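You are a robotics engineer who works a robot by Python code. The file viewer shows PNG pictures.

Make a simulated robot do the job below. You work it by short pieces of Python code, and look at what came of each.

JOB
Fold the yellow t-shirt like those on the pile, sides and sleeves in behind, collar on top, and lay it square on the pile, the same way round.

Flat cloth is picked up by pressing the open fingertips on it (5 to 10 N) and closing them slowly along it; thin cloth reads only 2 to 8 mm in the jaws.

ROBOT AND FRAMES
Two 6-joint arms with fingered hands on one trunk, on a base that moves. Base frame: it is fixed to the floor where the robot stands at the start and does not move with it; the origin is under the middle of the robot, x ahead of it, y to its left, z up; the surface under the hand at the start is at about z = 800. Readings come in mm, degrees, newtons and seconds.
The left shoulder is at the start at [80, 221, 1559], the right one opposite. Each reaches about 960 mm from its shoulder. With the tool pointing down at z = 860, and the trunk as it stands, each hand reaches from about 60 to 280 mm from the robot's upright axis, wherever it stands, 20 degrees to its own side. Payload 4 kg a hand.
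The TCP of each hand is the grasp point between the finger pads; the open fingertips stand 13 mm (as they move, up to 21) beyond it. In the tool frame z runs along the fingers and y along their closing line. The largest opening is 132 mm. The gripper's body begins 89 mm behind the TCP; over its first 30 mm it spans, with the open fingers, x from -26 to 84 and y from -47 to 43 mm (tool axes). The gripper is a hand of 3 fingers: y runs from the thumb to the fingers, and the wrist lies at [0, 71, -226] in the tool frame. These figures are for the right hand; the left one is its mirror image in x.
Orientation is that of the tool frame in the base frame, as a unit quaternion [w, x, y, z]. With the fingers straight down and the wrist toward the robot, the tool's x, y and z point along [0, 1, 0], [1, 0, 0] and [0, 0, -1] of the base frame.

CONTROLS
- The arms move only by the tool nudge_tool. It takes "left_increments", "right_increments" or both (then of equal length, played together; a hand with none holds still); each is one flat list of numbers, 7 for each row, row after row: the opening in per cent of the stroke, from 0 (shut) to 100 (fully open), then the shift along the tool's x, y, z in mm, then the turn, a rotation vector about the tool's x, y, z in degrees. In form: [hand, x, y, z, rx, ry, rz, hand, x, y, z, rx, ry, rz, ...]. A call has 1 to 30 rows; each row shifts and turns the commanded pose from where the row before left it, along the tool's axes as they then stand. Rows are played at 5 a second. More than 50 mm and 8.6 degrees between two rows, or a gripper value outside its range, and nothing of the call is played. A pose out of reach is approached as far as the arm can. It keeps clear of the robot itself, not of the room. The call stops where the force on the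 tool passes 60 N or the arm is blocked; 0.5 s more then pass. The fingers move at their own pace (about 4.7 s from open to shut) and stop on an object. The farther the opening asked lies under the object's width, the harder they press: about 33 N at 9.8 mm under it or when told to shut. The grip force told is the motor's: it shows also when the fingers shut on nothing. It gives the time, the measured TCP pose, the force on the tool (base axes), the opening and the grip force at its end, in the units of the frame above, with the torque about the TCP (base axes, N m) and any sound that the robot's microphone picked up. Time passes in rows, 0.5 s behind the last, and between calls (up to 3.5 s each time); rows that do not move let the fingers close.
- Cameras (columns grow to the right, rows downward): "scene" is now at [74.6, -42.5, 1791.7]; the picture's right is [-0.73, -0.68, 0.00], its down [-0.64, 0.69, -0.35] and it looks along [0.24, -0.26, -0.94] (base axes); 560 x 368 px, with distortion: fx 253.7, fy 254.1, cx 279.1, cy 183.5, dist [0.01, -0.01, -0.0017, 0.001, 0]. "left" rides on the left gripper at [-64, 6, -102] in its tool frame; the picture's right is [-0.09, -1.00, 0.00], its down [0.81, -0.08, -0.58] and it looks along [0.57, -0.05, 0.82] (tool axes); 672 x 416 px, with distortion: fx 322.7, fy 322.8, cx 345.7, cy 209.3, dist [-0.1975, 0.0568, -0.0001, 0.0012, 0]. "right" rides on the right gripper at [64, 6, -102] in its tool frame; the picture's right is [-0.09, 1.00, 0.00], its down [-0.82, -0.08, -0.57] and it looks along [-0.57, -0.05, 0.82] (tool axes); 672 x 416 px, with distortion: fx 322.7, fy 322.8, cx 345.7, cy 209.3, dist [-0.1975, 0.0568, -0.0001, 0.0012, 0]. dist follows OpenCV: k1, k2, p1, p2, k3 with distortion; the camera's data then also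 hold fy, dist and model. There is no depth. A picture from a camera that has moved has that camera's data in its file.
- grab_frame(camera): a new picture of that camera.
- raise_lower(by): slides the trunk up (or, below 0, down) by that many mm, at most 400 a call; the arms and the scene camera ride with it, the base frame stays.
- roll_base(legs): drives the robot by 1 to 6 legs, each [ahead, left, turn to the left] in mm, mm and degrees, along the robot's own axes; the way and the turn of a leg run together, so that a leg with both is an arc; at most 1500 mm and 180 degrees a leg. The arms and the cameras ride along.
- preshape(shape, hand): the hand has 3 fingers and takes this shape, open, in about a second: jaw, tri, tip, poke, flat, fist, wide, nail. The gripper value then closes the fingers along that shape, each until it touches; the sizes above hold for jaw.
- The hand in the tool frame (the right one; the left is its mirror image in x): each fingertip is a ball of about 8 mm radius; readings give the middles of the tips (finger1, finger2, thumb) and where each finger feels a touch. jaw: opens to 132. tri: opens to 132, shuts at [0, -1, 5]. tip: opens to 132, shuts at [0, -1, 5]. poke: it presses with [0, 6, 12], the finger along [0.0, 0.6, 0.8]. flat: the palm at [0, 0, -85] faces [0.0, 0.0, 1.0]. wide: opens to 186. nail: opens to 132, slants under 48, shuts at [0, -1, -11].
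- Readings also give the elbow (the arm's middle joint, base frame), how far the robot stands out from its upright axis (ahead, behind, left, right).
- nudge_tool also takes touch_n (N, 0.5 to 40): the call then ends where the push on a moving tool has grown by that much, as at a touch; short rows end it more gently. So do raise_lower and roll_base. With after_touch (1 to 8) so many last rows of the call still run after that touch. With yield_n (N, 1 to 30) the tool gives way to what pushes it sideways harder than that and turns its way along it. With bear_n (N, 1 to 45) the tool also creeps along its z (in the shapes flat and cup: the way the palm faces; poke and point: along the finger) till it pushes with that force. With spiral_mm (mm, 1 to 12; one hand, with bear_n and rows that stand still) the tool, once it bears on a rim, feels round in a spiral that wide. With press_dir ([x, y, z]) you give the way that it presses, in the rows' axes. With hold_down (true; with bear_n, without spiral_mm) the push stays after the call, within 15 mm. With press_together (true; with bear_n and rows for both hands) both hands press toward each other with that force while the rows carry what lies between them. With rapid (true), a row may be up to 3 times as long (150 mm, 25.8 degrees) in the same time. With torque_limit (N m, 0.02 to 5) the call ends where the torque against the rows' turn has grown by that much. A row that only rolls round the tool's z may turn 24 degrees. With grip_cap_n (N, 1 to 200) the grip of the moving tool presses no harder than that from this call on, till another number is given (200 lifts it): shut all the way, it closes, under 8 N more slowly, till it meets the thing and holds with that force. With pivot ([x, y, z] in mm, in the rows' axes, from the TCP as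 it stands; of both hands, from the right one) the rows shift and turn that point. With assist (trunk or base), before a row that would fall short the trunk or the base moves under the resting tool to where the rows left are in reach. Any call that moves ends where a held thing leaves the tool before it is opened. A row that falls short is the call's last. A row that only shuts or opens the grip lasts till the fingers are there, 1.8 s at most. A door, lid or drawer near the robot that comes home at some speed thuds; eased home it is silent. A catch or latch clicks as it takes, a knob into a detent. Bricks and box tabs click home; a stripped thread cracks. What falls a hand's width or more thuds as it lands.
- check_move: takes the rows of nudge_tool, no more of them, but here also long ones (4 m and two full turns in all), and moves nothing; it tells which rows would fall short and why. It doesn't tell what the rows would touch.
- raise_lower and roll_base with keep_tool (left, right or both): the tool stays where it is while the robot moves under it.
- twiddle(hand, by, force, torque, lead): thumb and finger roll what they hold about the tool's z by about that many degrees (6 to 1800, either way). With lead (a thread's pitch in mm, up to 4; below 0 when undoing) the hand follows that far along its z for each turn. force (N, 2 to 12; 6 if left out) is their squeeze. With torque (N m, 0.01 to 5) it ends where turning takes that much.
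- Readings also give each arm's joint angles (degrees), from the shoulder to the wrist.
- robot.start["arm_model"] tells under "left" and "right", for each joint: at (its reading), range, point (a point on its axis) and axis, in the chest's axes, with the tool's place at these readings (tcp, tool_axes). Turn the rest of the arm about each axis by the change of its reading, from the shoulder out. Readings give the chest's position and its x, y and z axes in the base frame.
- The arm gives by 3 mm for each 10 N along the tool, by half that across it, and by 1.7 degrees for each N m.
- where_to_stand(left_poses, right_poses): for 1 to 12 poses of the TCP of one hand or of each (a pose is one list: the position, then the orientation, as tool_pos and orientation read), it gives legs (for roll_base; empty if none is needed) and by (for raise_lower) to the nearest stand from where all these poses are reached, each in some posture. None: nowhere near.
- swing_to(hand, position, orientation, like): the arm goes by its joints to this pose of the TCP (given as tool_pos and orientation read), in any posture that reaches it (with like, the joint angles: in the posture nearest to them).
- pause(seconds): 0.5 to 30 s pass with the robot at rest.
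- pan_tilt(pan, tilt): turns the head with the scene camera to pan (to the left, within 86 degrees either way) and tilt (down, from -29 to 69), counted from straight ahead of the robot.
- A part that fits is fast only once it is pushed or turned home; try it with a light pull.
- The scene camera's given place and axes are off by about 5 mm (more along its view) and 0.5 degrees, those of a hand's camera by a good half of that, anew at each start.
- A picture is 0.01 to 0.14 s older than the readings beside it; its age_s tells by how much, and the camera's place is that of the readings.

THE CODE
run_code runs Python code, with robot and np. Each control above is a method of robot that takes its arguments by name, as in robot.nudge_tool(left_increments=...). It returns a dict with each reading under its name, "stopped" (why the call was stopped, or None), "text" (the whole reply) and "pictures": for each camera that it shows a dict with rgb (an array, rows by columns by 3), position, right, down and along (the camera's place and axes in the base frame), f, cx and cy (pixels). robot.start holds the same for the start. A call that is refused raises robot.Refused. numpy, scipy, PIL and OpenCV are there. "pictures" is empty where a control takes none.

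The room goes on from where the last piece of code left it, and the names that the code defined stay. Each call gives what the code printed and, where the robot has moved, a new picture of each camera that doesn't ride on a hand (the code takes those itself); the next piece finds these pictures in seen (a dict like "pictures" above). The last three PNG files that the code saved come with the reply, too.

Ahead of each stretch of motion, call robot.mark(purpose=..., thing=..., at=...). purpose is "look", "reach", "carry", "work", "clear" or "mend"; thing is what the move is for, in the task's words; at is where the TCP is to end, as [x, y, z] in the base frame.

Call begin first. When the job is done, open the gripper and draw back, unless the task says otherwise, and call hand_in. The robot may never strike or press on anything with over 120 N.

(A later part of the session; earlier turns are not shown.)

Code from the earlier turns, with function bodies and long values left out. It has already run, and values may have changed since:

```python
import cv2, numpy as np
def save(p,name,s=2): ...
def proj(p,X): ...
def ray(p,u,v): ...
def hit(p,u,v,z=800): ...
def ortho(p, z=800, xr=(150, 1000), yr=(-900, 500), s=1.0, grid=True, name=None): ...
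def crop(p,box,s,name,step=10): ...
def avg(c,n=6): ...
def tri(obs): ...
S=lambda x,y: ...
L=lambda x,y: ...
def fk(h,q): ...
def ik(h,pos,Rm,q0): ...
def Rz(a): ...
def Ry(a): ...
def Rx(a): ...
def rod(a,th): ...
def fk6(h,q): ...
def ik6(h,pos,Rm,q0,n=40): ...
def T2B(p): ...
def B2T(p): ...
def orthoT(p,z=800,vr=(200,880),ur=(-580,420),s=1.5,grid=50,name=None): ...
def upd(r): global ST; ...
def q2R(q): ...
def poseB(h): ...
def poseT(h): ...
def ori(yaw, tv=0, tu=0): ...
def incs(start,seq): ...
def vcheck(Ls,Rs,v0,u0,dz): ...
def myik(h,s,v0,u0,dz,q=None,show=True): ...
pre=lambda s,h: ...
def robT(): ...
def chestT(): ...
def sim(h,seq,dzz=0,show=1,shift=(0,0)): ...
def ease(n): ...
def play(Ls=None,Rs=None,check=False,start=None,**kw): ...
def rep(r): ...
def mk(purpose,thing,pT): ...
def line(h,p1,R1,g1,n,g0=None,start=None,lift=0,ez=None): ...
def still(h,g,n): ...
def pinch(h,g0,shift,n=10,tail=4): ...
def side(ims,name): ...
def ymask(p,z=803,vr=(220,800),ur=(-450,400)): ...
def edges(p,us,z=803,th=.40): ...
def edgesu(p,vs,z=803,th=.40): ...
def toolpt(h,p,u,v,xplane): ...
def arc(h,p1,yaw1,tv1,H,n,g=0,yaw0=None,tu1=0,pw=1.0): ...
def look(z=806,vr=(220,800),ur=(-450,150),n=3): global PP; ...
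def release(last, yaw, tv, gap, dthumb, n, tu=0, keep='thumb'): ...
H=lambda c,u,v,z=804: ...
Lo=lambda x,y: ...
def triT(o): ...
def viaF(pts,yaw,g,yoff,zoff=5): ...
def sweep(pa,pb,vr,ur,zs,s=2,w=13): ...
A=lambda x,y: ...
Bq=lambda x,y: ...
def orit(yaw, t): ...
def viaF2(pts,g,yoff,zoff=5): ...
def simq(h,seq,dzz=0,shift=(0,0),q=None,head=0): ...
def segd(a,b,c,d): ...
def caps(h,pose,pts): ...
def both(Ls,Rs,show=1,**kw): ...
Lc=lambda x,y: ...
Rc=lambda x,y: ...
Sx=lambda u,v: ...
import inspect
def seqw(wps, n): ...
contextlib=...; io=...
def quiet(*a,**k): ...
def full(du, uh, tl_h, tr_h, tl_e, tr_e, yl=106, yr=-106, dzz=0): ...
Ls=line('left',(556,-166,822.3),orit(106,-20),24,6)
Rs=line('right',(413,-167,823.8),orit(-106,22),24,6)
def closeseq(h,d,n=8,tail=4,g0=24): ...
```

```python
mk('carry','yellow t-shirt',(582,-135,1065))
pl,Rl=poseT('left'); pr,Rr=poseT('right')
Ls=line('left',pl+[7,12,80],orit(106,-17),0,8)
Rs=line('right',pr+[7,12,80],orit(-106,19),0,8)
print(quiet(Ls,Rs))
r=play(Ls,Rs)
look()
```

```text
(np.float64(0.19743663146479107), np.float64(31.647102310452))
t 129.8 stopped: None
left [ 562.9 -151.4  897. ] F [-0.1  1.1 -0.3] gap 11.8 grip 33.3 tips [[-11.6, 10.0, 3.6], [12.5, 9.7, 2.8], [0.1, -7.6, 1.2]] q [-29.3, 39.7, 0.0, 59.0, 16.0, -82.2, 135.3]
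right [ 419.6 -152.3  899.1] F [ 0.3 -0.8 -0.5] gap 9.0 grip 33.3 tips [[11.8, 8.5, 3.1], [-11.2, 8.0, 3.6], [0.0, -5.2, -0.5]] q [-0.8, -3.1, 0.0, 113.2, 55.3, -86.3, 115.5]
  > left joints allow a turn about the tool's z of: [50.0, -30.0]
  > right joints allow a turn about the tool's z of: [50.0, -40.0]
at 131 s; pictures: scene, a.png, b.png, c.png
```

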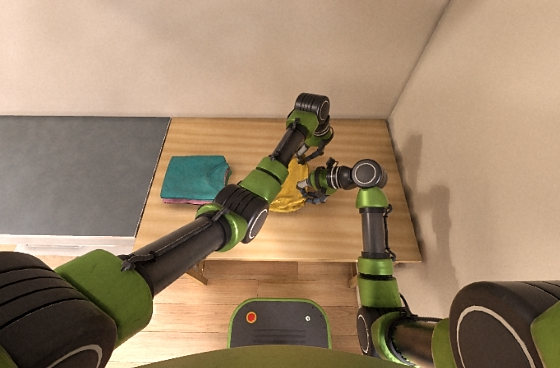

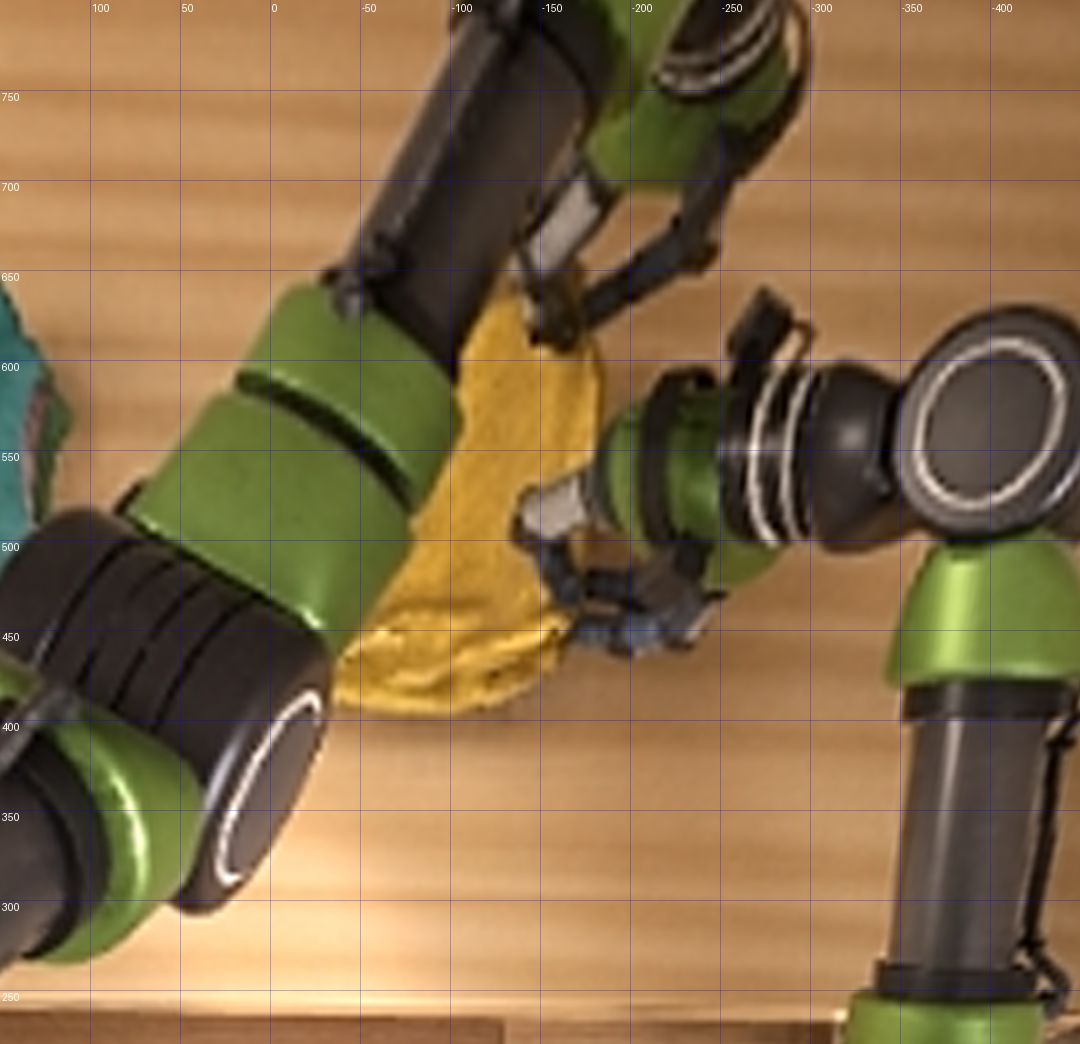

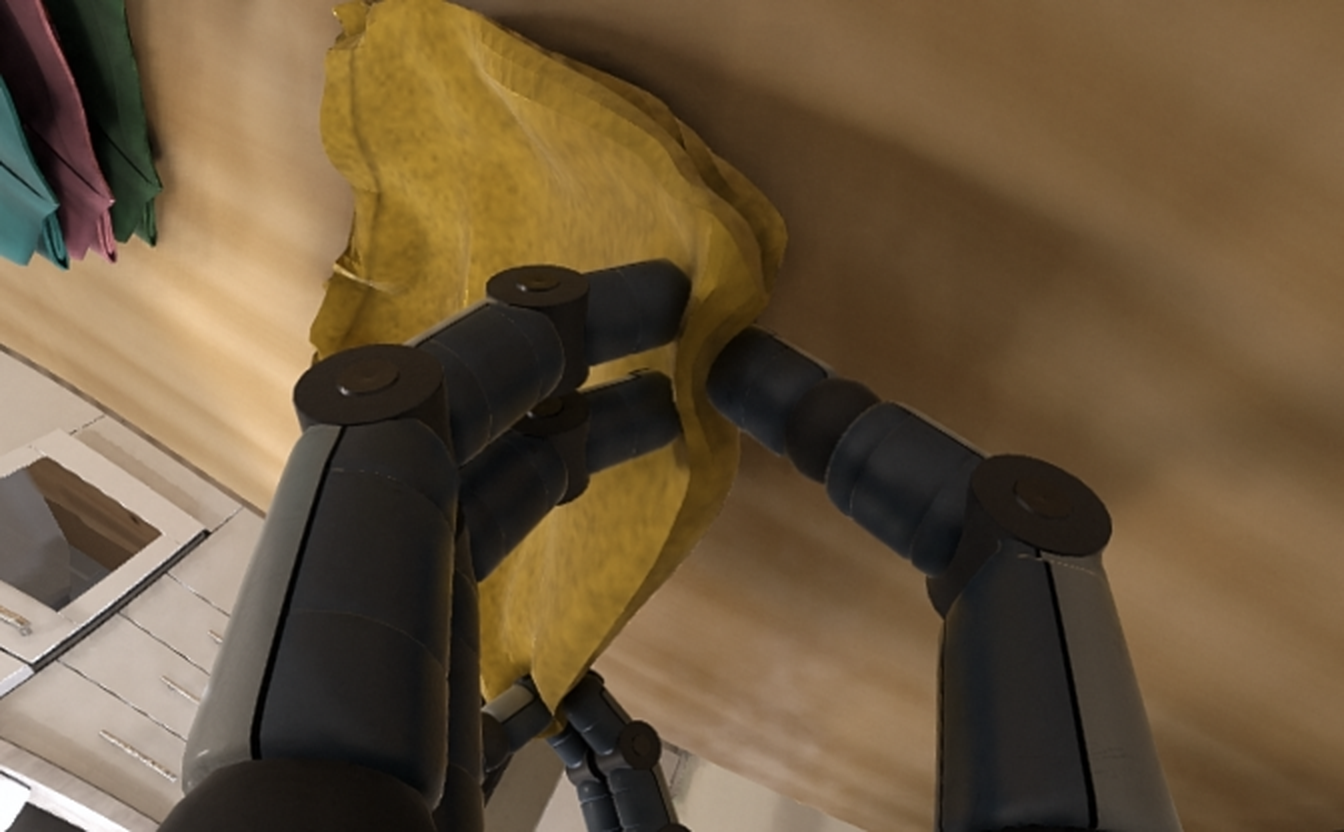

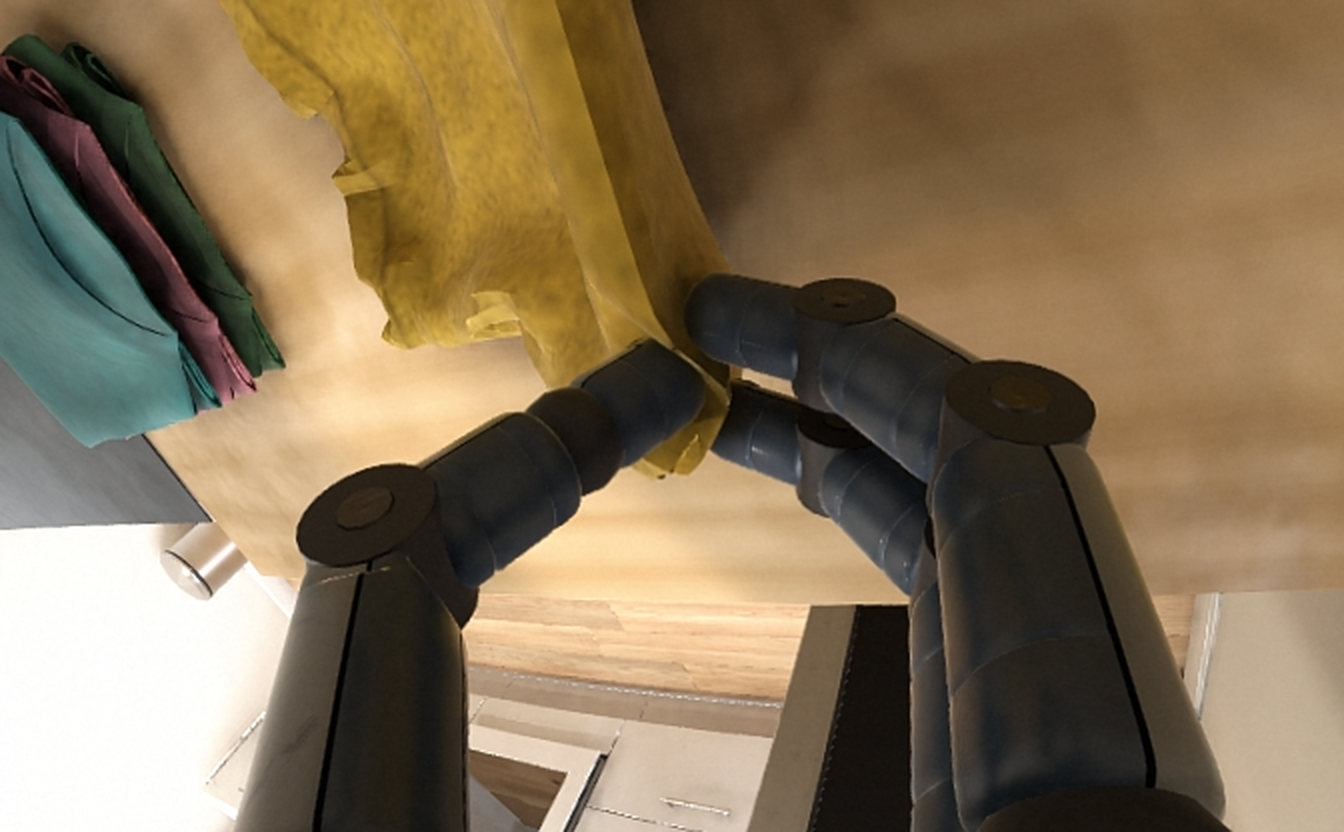

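```python
mk('carry','yellow t-shirt',(581,-138,1068))
Ls=line('left',(581,-138,1068),orit(106,-11),0,13)
Rs=line('right',(437,-138,1070),orit(-106,12),0,13)
w,c=quiet(Ls,Rs); print(w,c)
if w<1 and c>3:
    r=play(Ls,Rs)
    look(); save(PP['scene'],'a.png')
```

```text
0.1906684229286784 25.202386461807784
t 134.2 stopped: None
left [ 581.6 -137.3 1067.9] F [-0.5  0.9 -0.7] gap 11.8 grip 32.7 tips [[-11.6, 10.0, 3.6], [12.5, 9.7, 2.8], [0.1, -7.6, 1.2]] q [-25.6, 46.1, 0.0, 76.5, 21.7, -101.5, 139.8]
right [ 437.2 -137.5 1069.7] F [ 1.2 -0.5 -0.3] gap 9.0 grip 32.8 tips [[11.8, 8.5, 3.1], [-11.2, 8.0, 3.6], [0.0, -5.2, -0.5]] q [-6.8, 15.5, 0.0, 126.1, 48.9, -107.0, 143.1]
  > left joints allow a turn about the tool's z of: [30.0, -30.0]
  > right joints allow a turn about the tool's z of: [30.0, -20.0]
at 135 s; pictures: scene, b.png, c.png, a.png
```

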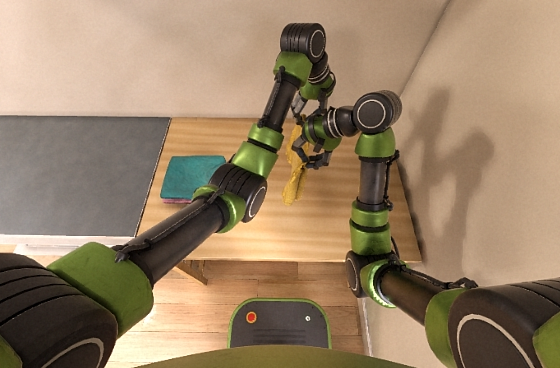

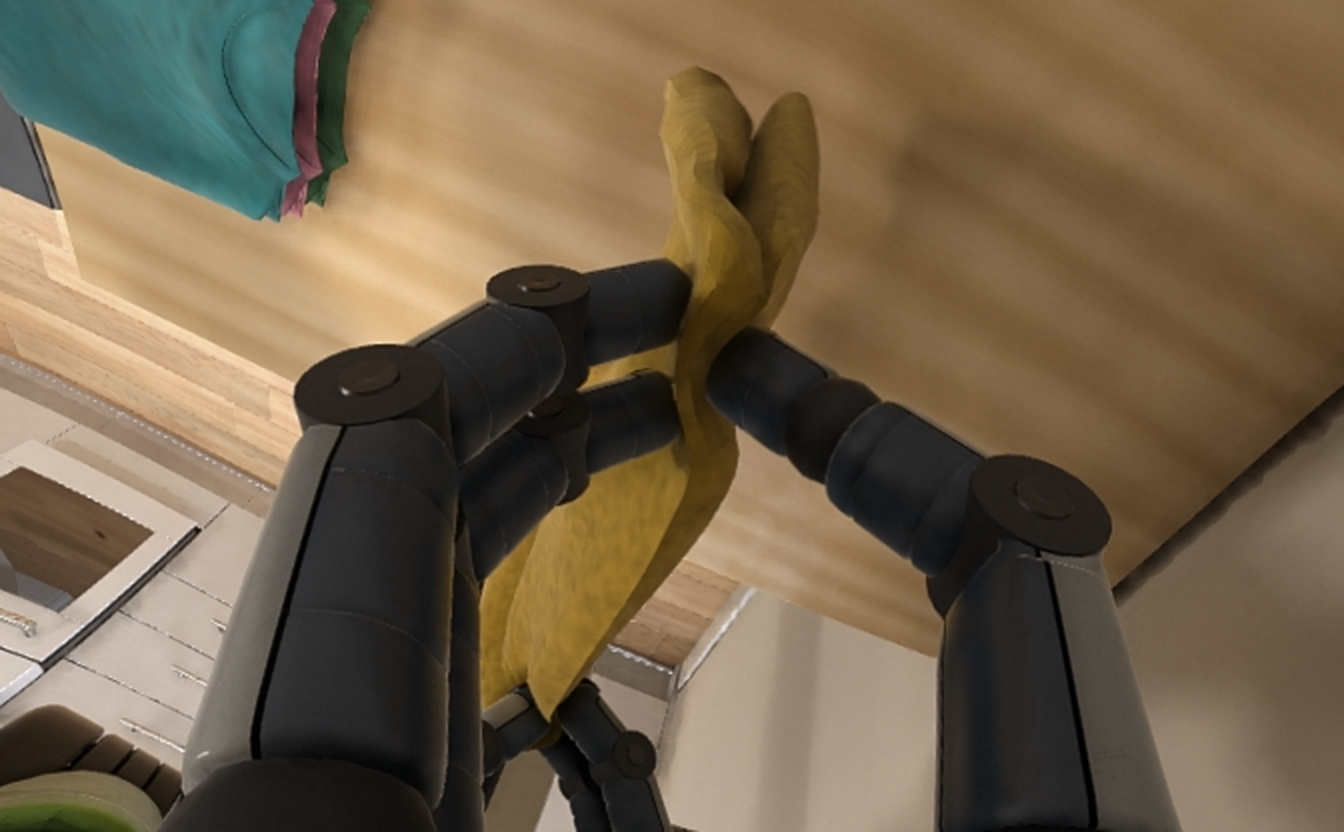

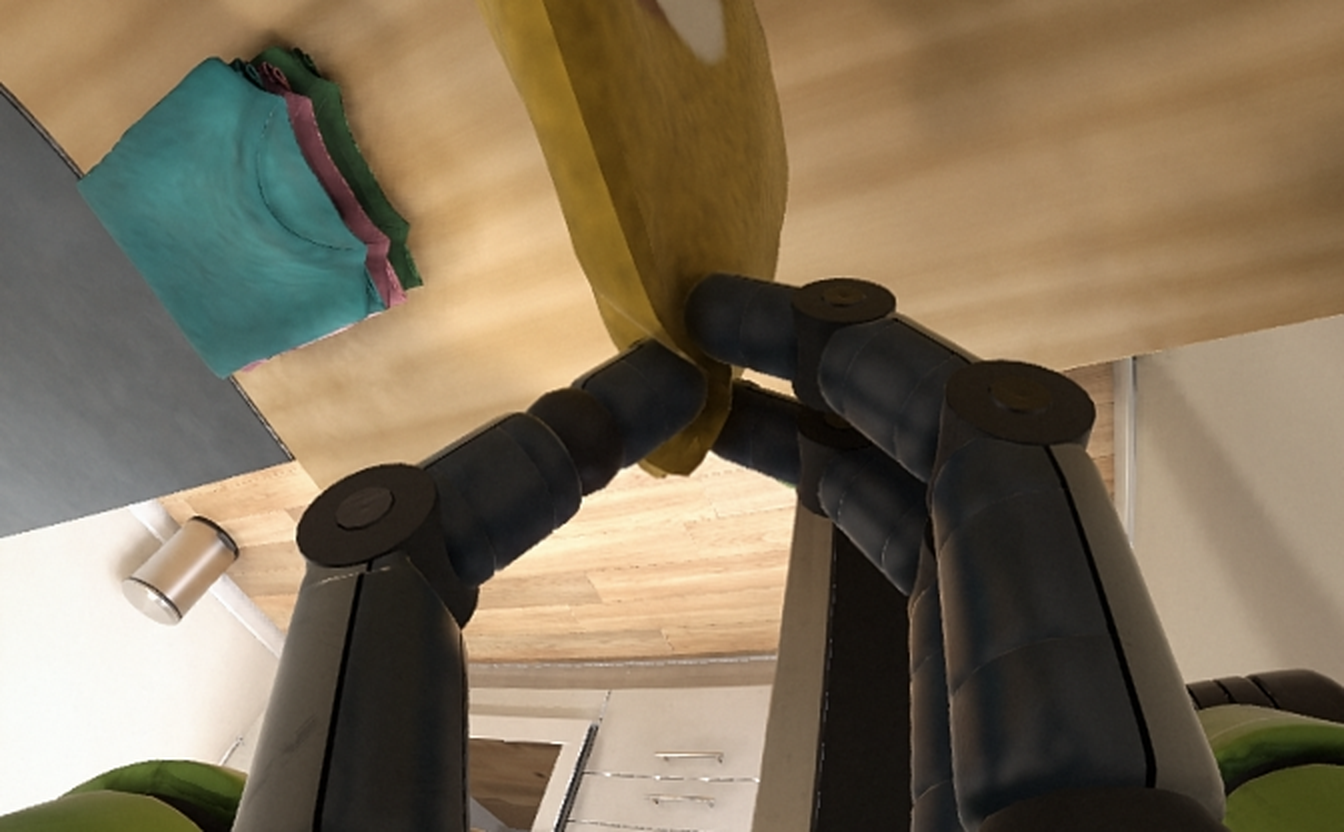

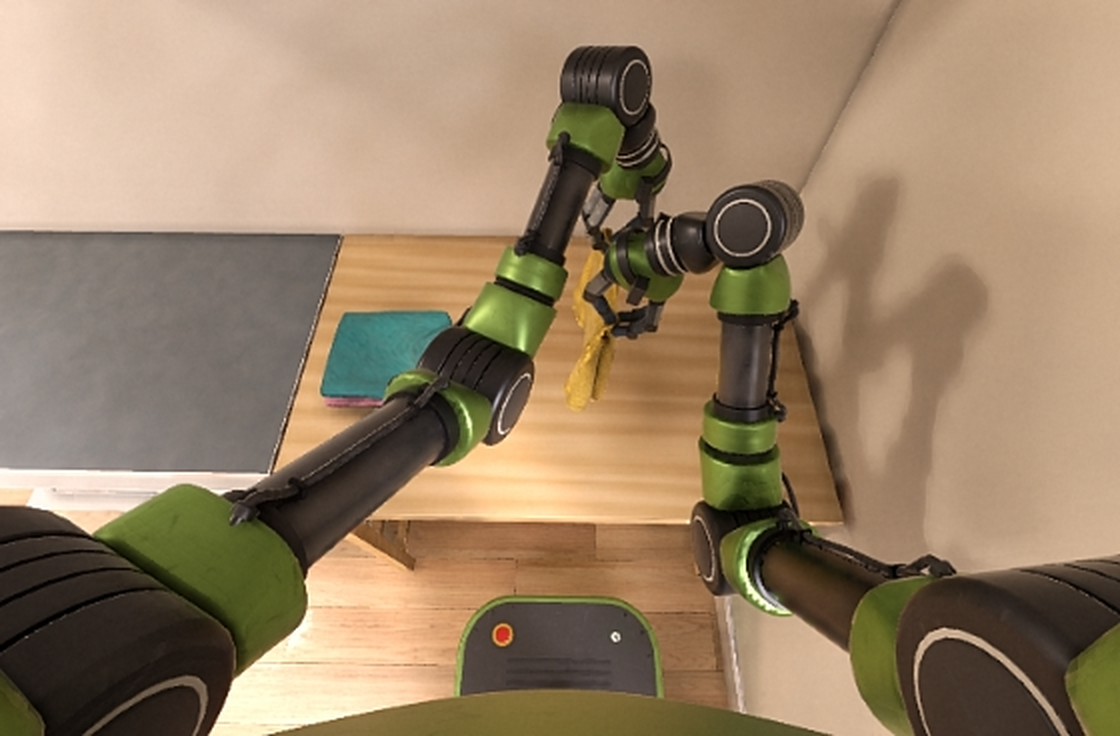

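```python
from PIL import Image
p=avg('scene',8)
Image.fromarray(p['rgb'][100:220,260:350]).resize((900,1200),Image.LANCZOS).save('a.png')
P0=dict(PP); P0['scene']=p
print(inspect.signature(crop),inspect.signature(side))
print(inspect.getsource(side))
```

```text
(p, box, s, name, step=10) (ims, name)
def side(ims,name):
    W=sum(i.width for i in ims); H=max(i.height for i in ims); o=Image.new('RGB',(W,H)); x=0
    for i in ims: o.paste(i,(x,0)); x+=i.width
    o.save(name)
at 135 s; pictures: a.png
```

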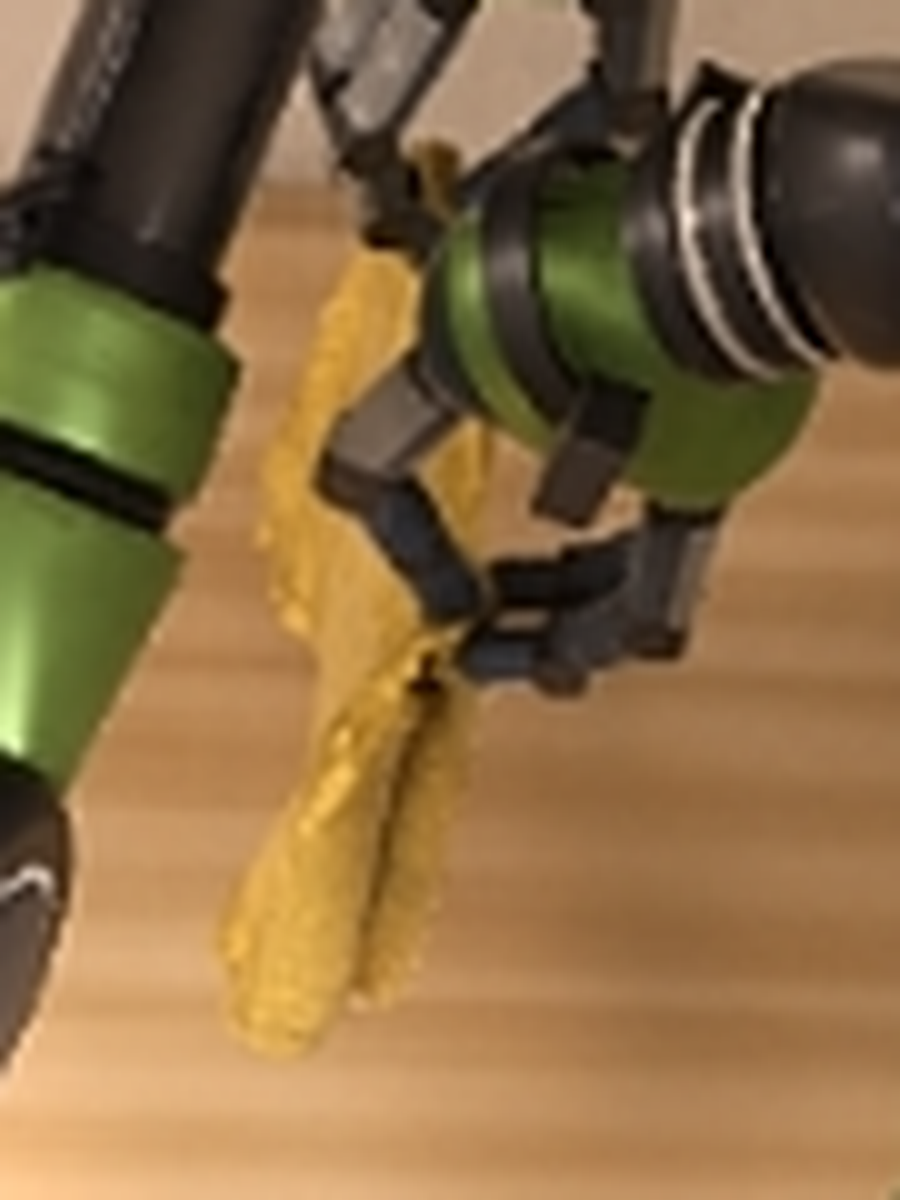

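```python
def rayT(p,x,y):
    o=B2T(p['position']); X=B2T(hit(p,x,y,800)); d=X-o; return o,d/np.linalg.norm(d)
def atv(p,x,y,v):
    o,d=rayT(p,x,y); return (o+d*(v-o[0])/d[0]).round(0)
for nm,(x,y) in {'hem near':(287.5,205.3),'chest near':(297,200.3),'hem far?':(289,163),'hem far2':(286,152)}.items():
    print(nm,[tuple(atv(p,x,y,v)) for v in ((400,410,420,430) if 'near' in nm else (560,580,600))])
for nm,(x,y) in {'hem far':(695,66),'chest far':(797,92)}.items():
    o,d=rayT(PP['left'],x/2,y/2); print(nm,[tuple((o+d*(z-o[2])/d[2]).round(0)) for z in (830,860,900,950)])
print(B2T(p['position']))
```

```text
hem near [(np.float64(400.0), np.float64(-100.0), np.float64(868.0)), (np.float64(410.0), np.float64(-100.0), np.float64(846.0)), (np.float64(420.0), np.float64(-101.0), np.float64(825.0)), (np.float64(430.0), np.float64(-102.0), np.float64(803.0))]
chest near [(np.float64(400.0), np.float64(-129.0), np.float64(905.0)), (np.float64(410.0), np.float64(-130.0), np.float64(885.0)), (np.float64(420.0), np.float64(-132.0), np.float64(864.0)), (np.float64(430.0), np.float64(-133.0), np.float64(844.0))]
hem far? [(np.float64(560.0), np.float64(-107.0), np.float64(879.0)), (np.float64(580.0), np.float64(-109.0), np.float64(850.0)), (np.float64(600.0), np.float64(-110.0), np.float64(821.0))]
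hem far2 [(np.float64(560.0), np.float64(-95.0), np.float64(944.0)), (np.float64(580.0), np.float64(-96.0), np.float64(917.0)), (np.float64(600.0), np.float64(-97.0), np.float64(891.0))]
hem far [(np.float64(601.0), np.float64(-82.0), np.float64(830.0)), (np.float64(605.0), np.float64(-86.0), np.float64(860.0)), (np.float64(610.0), np.float64(-92.0), np.float64(900.0)), (np.float64(617.0), np.float64(-100.0), np.float64(950.0))]
chest far [(np.float64(609.0), np.float64(-133.0), np.float64(830.0)), (np.float64(613.0), np.float64(-133.0), np.float64(860.0)), (np.float64(617.0), np.float64(-133.0), np.float64(900.0)), (np.float64(622.0), np.float64(-133.0), np.float64(950.0))]
[  48.13866658  -72.46156761 1628.        ]
at 135 s; pictures: none, as the robot has not moved
```

```python
for h in ('left','right'):
    a=simq(h,still(h,0,1)); print(h,a[0][2].round(0).tolist())
save(robot.start['pictures']['scene'],'a.png')
q=robot.start['pictures']['scene']; print(B2T(q['position']),B2T(q['along']))
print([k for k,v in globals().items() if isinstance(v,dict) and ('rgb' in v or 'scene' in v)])
```

```text
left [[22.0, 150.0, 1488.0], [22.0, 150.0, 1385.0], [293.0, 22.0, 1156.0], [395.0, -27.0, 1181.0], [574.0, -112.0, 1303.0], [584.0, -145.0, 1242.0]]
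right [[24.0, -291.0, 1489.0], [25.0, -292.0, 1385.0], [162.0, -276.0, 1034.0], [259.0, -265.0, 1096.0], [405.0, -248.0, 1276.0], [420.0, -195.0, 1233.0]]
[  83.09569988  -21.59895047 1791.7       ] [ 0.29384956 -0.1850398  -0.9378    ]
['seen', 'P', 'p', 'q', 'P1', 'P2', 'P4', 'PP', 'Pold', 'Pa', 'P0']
at 135 s; pictures: a.png
```

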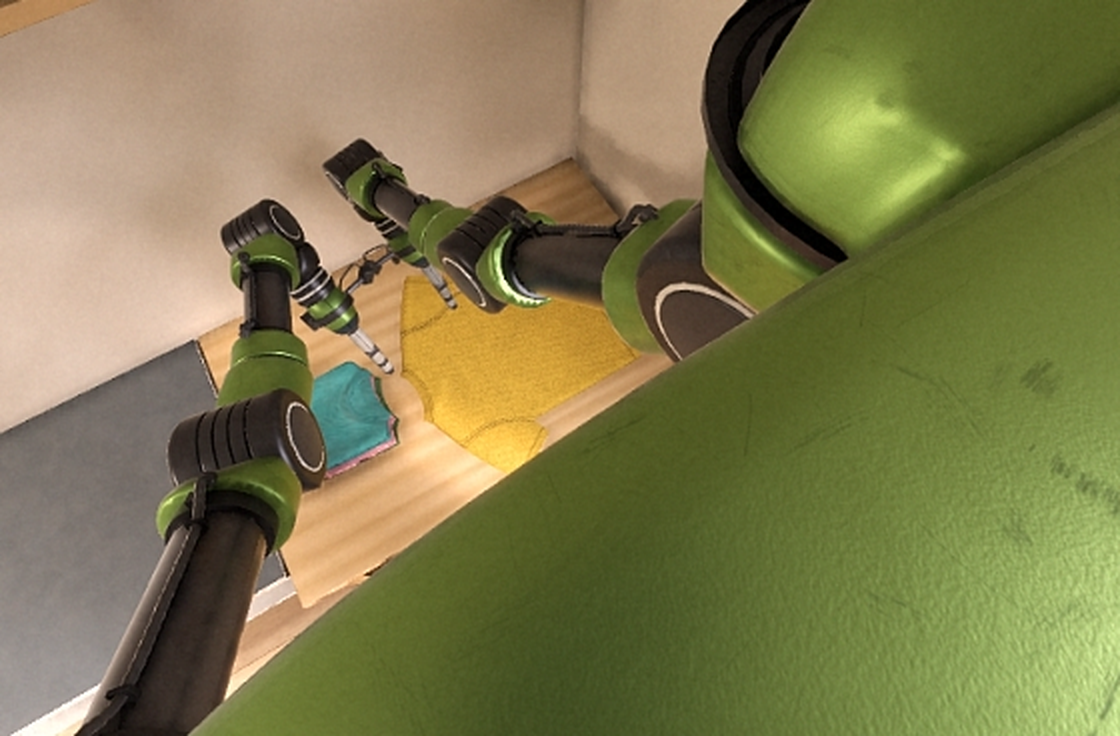

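```python
for x,y in [(0,19),(22,9),(44,0),(100,0),(200,0)]:
    print((x,y),[atv(q,x,y,v).tolist() for v in (560,640,750,860)])
for x in (120,180,240,280): print(x,[atv(p,x,0,v).tolist() for v in (560,640,860)])
```

```text
(0, 19) [[560.0, 128.0, 1549.0], [640.0, 153.0, 1508.0], [750.0, 187.0, 1452.0], [860.0, 221.0, 1396.0]]
(22, 9) [[560.0, 96.0, 1550.0], [640.0, 116.0, 1510.0], [750.0, 143.0, 1454.0], [860.0, 171.0, 1398.0]]
(44, 0) [[560.0, 66.0, 1551.0], [640.0, 80.0, 1510.0], [750.0, 100.0, 1455.0], [860.0, 120.0, 1399.0]]
(100, 0) [[560.0, 1.0, 1527.0], [640.0, 5.0, 1482.0], [750.0, 10.0, 1421.0], [860.0, 15.0, 1360.0]]
(200, 0) [[560.0, -149.0, 1473.0], [640.0, -171.0, 1419.0], [750.0, -200.0, 1346.0], [860.0, -230.0, 1272.0]]
120 [[560.0, 214.0, 1395.0], [640.0, 259.0, 1358.0], [860.0, 382.0, 1258.0]]
180 [[560.0, 106.0, 1394.0], [640.0, 134.0, 1358.0], [860.0, 210.0, 1257.0]]
240 [[560.0, -2.0, 1394.0], [640.0, 9.0, 1357.0], [860.0, 39.0, 1257.0]]
280 [[560.0, -74.0, 1394.0], [640.0, -74.0, 1357.0], [860.0, -75.0, 1257.0]]
at 135 s; pictures: none, as the robot has not moved
```

```python
mk('carry','yellow t-shirt',(581,70,1068))
r=upd(robot.roll_base(legs=[[0,207,0]])); rep(r); print(robT())
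look(z=850,vr=(300,750),ur=(-150,450)); 
Image.fromarray(PP['scene']['rgb'][80:240,190:350]).resize((1120,1120),Image.LANCZOS).save('a.png')
```

```text
t 137.2 stopped: None
left [ 581.4   69.  1067.7] F [-0.5  0.8 -0.1] gap 11.8 grip 33.1 tips [[-11.6, 10.0, 3.6], [12.5, 9.7, 2.8], [0.1, -7.6, 1.2]] q [-25.6, 46.1, 0.0, 76.5, 21.7, -101.5, 139.8]
right [ 437.2   68.8 1069.6] F [ 1.3 -0.5  0. ] gap 9.2 grip 32.7 tips [[11.8, 8.5, 3.1], [-11.2, 8.0, 3.6], [0.0, -5.2, -0.5]] q [-6.8, 15.5, 0.0, 126.1, 49.0, -107.0, 143.1]
(np.float64(-54.17087939739256), np.float64(134.7404758241307), -0.09999999999999964)
at 138 s; pictures: scene, b.png, c.png, a.png
```

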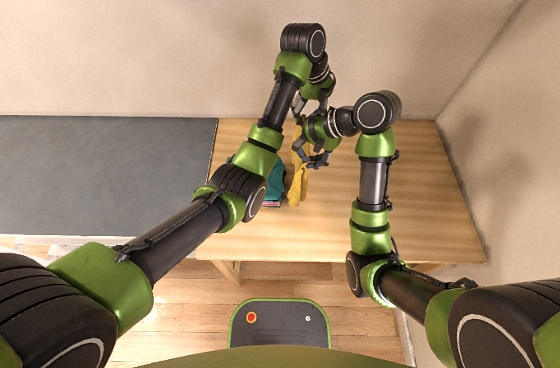

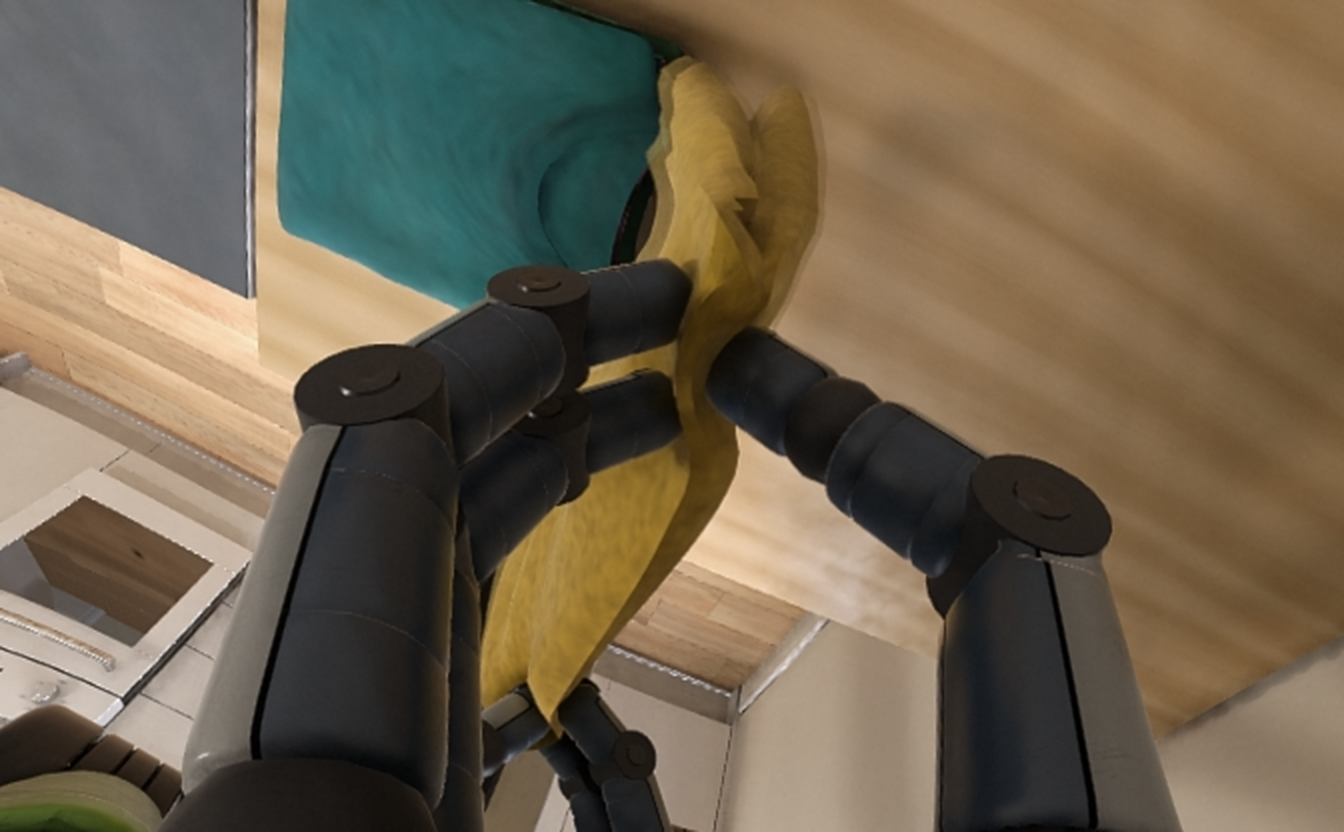

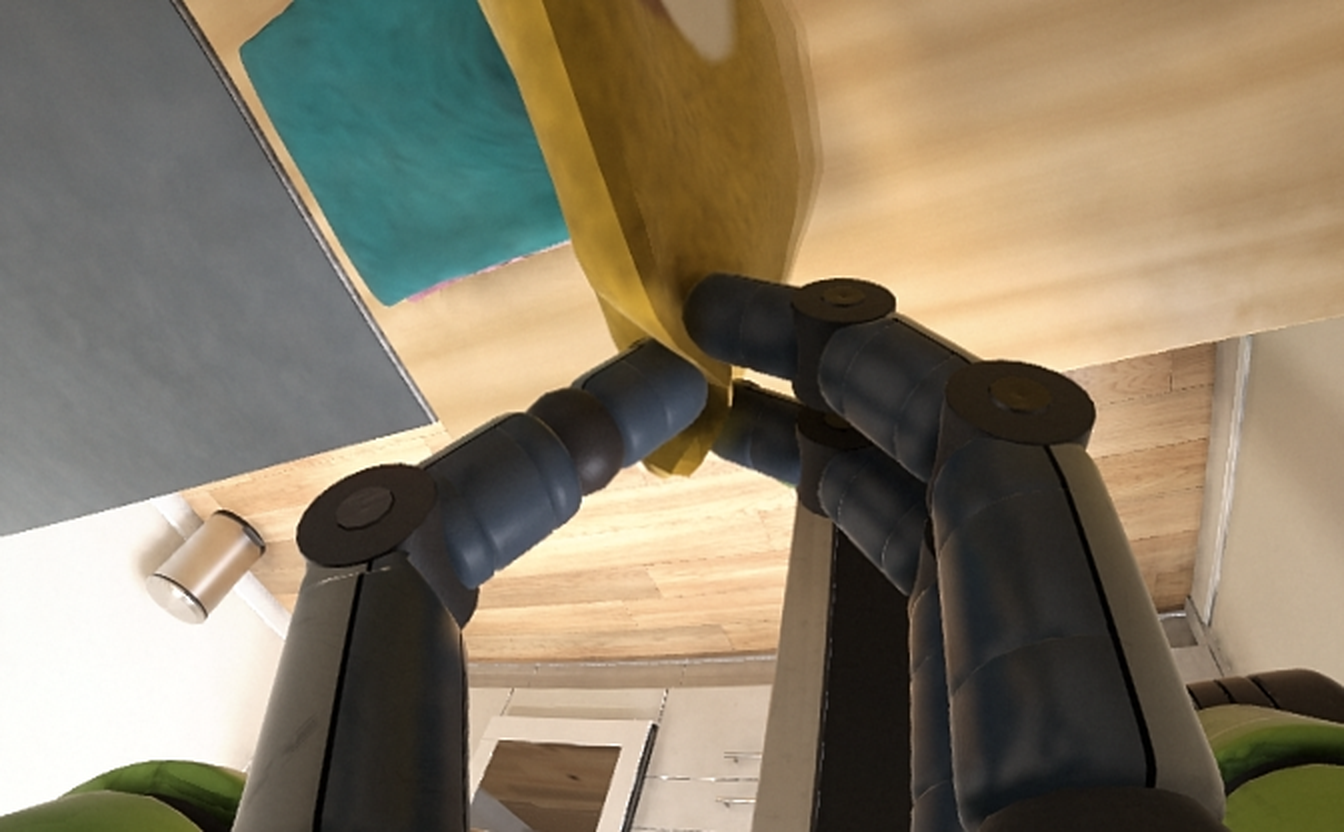

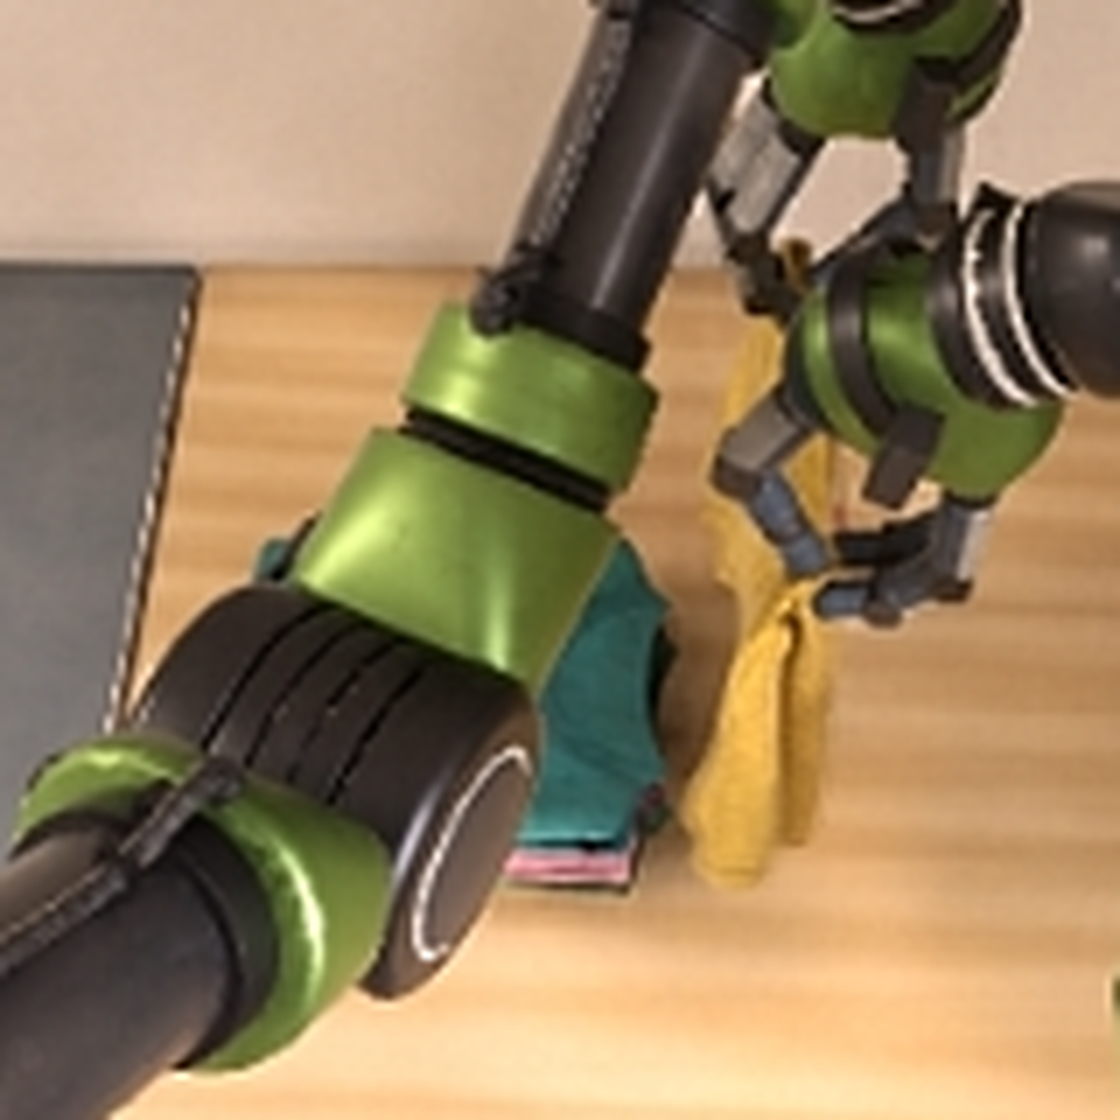

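```python
print('far fold',triT([(PP['right'],241/2,48/2),(P0['right'],79/2,183/2)]))
print('near fold',triT([(PP['right'],388/2,305/2),(P0['right'],226/2,378/2),(PP['left'],283/2,231/2)]))
print('near shoulder',triT([(P0['right'],368/2,315/2),(P0['left'],262/2,219/2)]))
for nm,c,x,y in [('L far side',PP['left'],530,0),('L far shoulder',PP['left'],650,40),('L fold',PP['left'],288,0),('L fold',PP['left'],277,150),('L near side',PP['left'],465,308),('R near side',PP['right'],565,240),('R fold',PP['right'],310,185),('R0 far sh',P0['right'],222,58),('R0 far tip',P0['right'],283,98),('R0 near tip',P0['right'],366,244)]:
    print(nm,B2T(hit(c,x/2,y/2,848)).round(0))
from scipy.interpolate import PchipInterpolator as PC
def laypath(K,n,vl=581.5,vr=437.3,ease_=True):
    # K: rows (u,z,tilt_left,tilt_right_toward_+u)
    K=np.array(K,float); s=np.r_[0,np.cumsum(np.linalg.norm(np.diff(K[:,:2],axis=0),axis=1))]; f=PC(s,K)
    Ls=[];Rs=[]
    for e in ease(n):
        u,z,a,b=f(min(1,e)*s[-1])
        Ls.append((np.array([vl,u,z]),orit(106,a),0)); Rs.append((np.array([vr,u,z+1]),orit(-106,-b),0))
    return Ls,Rs
K=[(69,1068,-11,-12),(125,1056,-4,-9),(180,1018,5,-4),(240,963,16,3),(285,918,25,9),(312,892,30,13)]
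Ls,Rs=laypath(K,26); print(both(Ls,Rs,show=3))
```

```text
far fold (array([598. , 333.8, 854.4]), array([0.1, 0.1]))
near fold (array([425.2, 340.2, 849.8]), array([0.6, 0.7, 0.1]))
near shoulder (array([425.6, 153.9, 848.3]), array([1.5, 1.5]))
L far side [604. 209. 848.]
L far shoulder [606. 147. 848.]
L fold [563. 345. 848.]
L fold [477. 348. 848.]
L near side [426. 205. 848.]
R near side [423. 201. 848.]
R fold [515. 347. 848.]
R0 far sh [603. 151. 848.]
R0 far tip [566. 124. 848.]
R0 near tip [467. 124. 848.]
0 [ 582.   75. 1068.] [ -24.   46.   77.   23. -101.  139.] 0 | [  -8.   16.  125.   49. -106.  143.] 0 clear 26 back/cam umin -121
3 [ 582.   97. 1064.] [ -22.   43.   81.   25. -102.  138.] 0 | [ -11.   16.  124.   45. -105.  144.] 0 clear 25 back/cam umin -112
6 [ 582.  126. 1056.] [ -18.   39.   85.   30. -101.  136.] 0 | [ -16.   17.  121.   41. -103.  145.] 0 clear 24 back/cam umin -99
9 [ 582.  162. 1033.] [-12.  34.  89.  37. -99. 132.] 0 | [ -22.   17.  117.   35. -100.  145.] 0 clear 23 back/cam umin -83
12 [582. 202. 999.] [ -6.  29.  90.  45. -95. 126.] 0 | [-29.  18. 110.  28. -95. 146.] 0 clear 22 back/cam umin -65
15 [582. 240. 963.] [  1.  25.  88.  53. -91. 117.] 0 | [-34.  21. 100.  23. -91. 147.] 0 clear 22 back/cam umin -45
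18 [582. 270. 933.] [  7.  23.  84.  61. -90. 109.] 0 | [-38.  24.  91.  19. -87. 148.] 0 clear 23 back/cam umin -25
21 [582. 292. 911.] [ 11.  22.  79.  66. -90. 102.] 0 | [-41.  26.  83.  16. -84. 149.] 0 clear 23 body/cam umin -8
24 [582. 308. 896.] [ 13.  23.  74.  69. -90.  98.] 0 | [-43.  29.  77.  14. -82. 150.] 0 clear 22 body/cam umin 6
25 [582. 312. 892.] [ 14.  23.  73.  70. -90.  96.] 0 | [-43.  30.  75.  14. -81. 150.] 0 clear 21 body/cam umin 10
(np.float64(0.19694629667522626), np.float64(21.17390248276108))
at 138 s; pictures: none, as the robot has not moved
```

```python
mk('carry','yellow t-shirt',(581,340,880))
K=[(69,1068,-11,-12),(128,1054,-4,-9),(180,1018,5,-4),(215,987,11,0)]
Ls,Rs=laypath(K,15); w,c=quiet(Ls,Rs); print(w,c)
if w<1 and c>3:
    r=play(Ls,Rs)
    look(z=850,vr=(300,750),ur=(-150,450)); 
    Image.fromarray(PP['scene']['rgb'][80:240,170:330]).resize((1120,1120),Image.LANCZOS).save('a.png')
```

```text
0.16906684186405815 21.76303583749724
t 142.4 stopped: None
left [581.2 214.8 986.8] F [-2.2 -0.9  0.5] gap 11.8 grip 32.7 tips [[-11.6, 10.0, 3.6], [12.5, 9.7, 2.8], [0.1, -7.6, 1.2]] q [-3.8, 27.1, 0.0, 91.2, 47.2, -93.8, 123.3]
right [437.  215.3 988.4] F [ 1.7 -0.4 -0.2] gap 9.5 grip 33.1 tips [[11.8, 8.5, 3.1], [-11.2, 8.0, 3.6], [-0.3, -5.3, -0.2]] q [-30.6, 18.7, 0.0, 107.9, 26.2, -94.5, 146.7]
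  > left joints allow a turn about the tool's z of: [40.0, -50.0]
  > right joints allow a turn about the tool's z of: [30.0, -40.0]
at 143 s; pictures: scene, b.png, c.png, a.png
```

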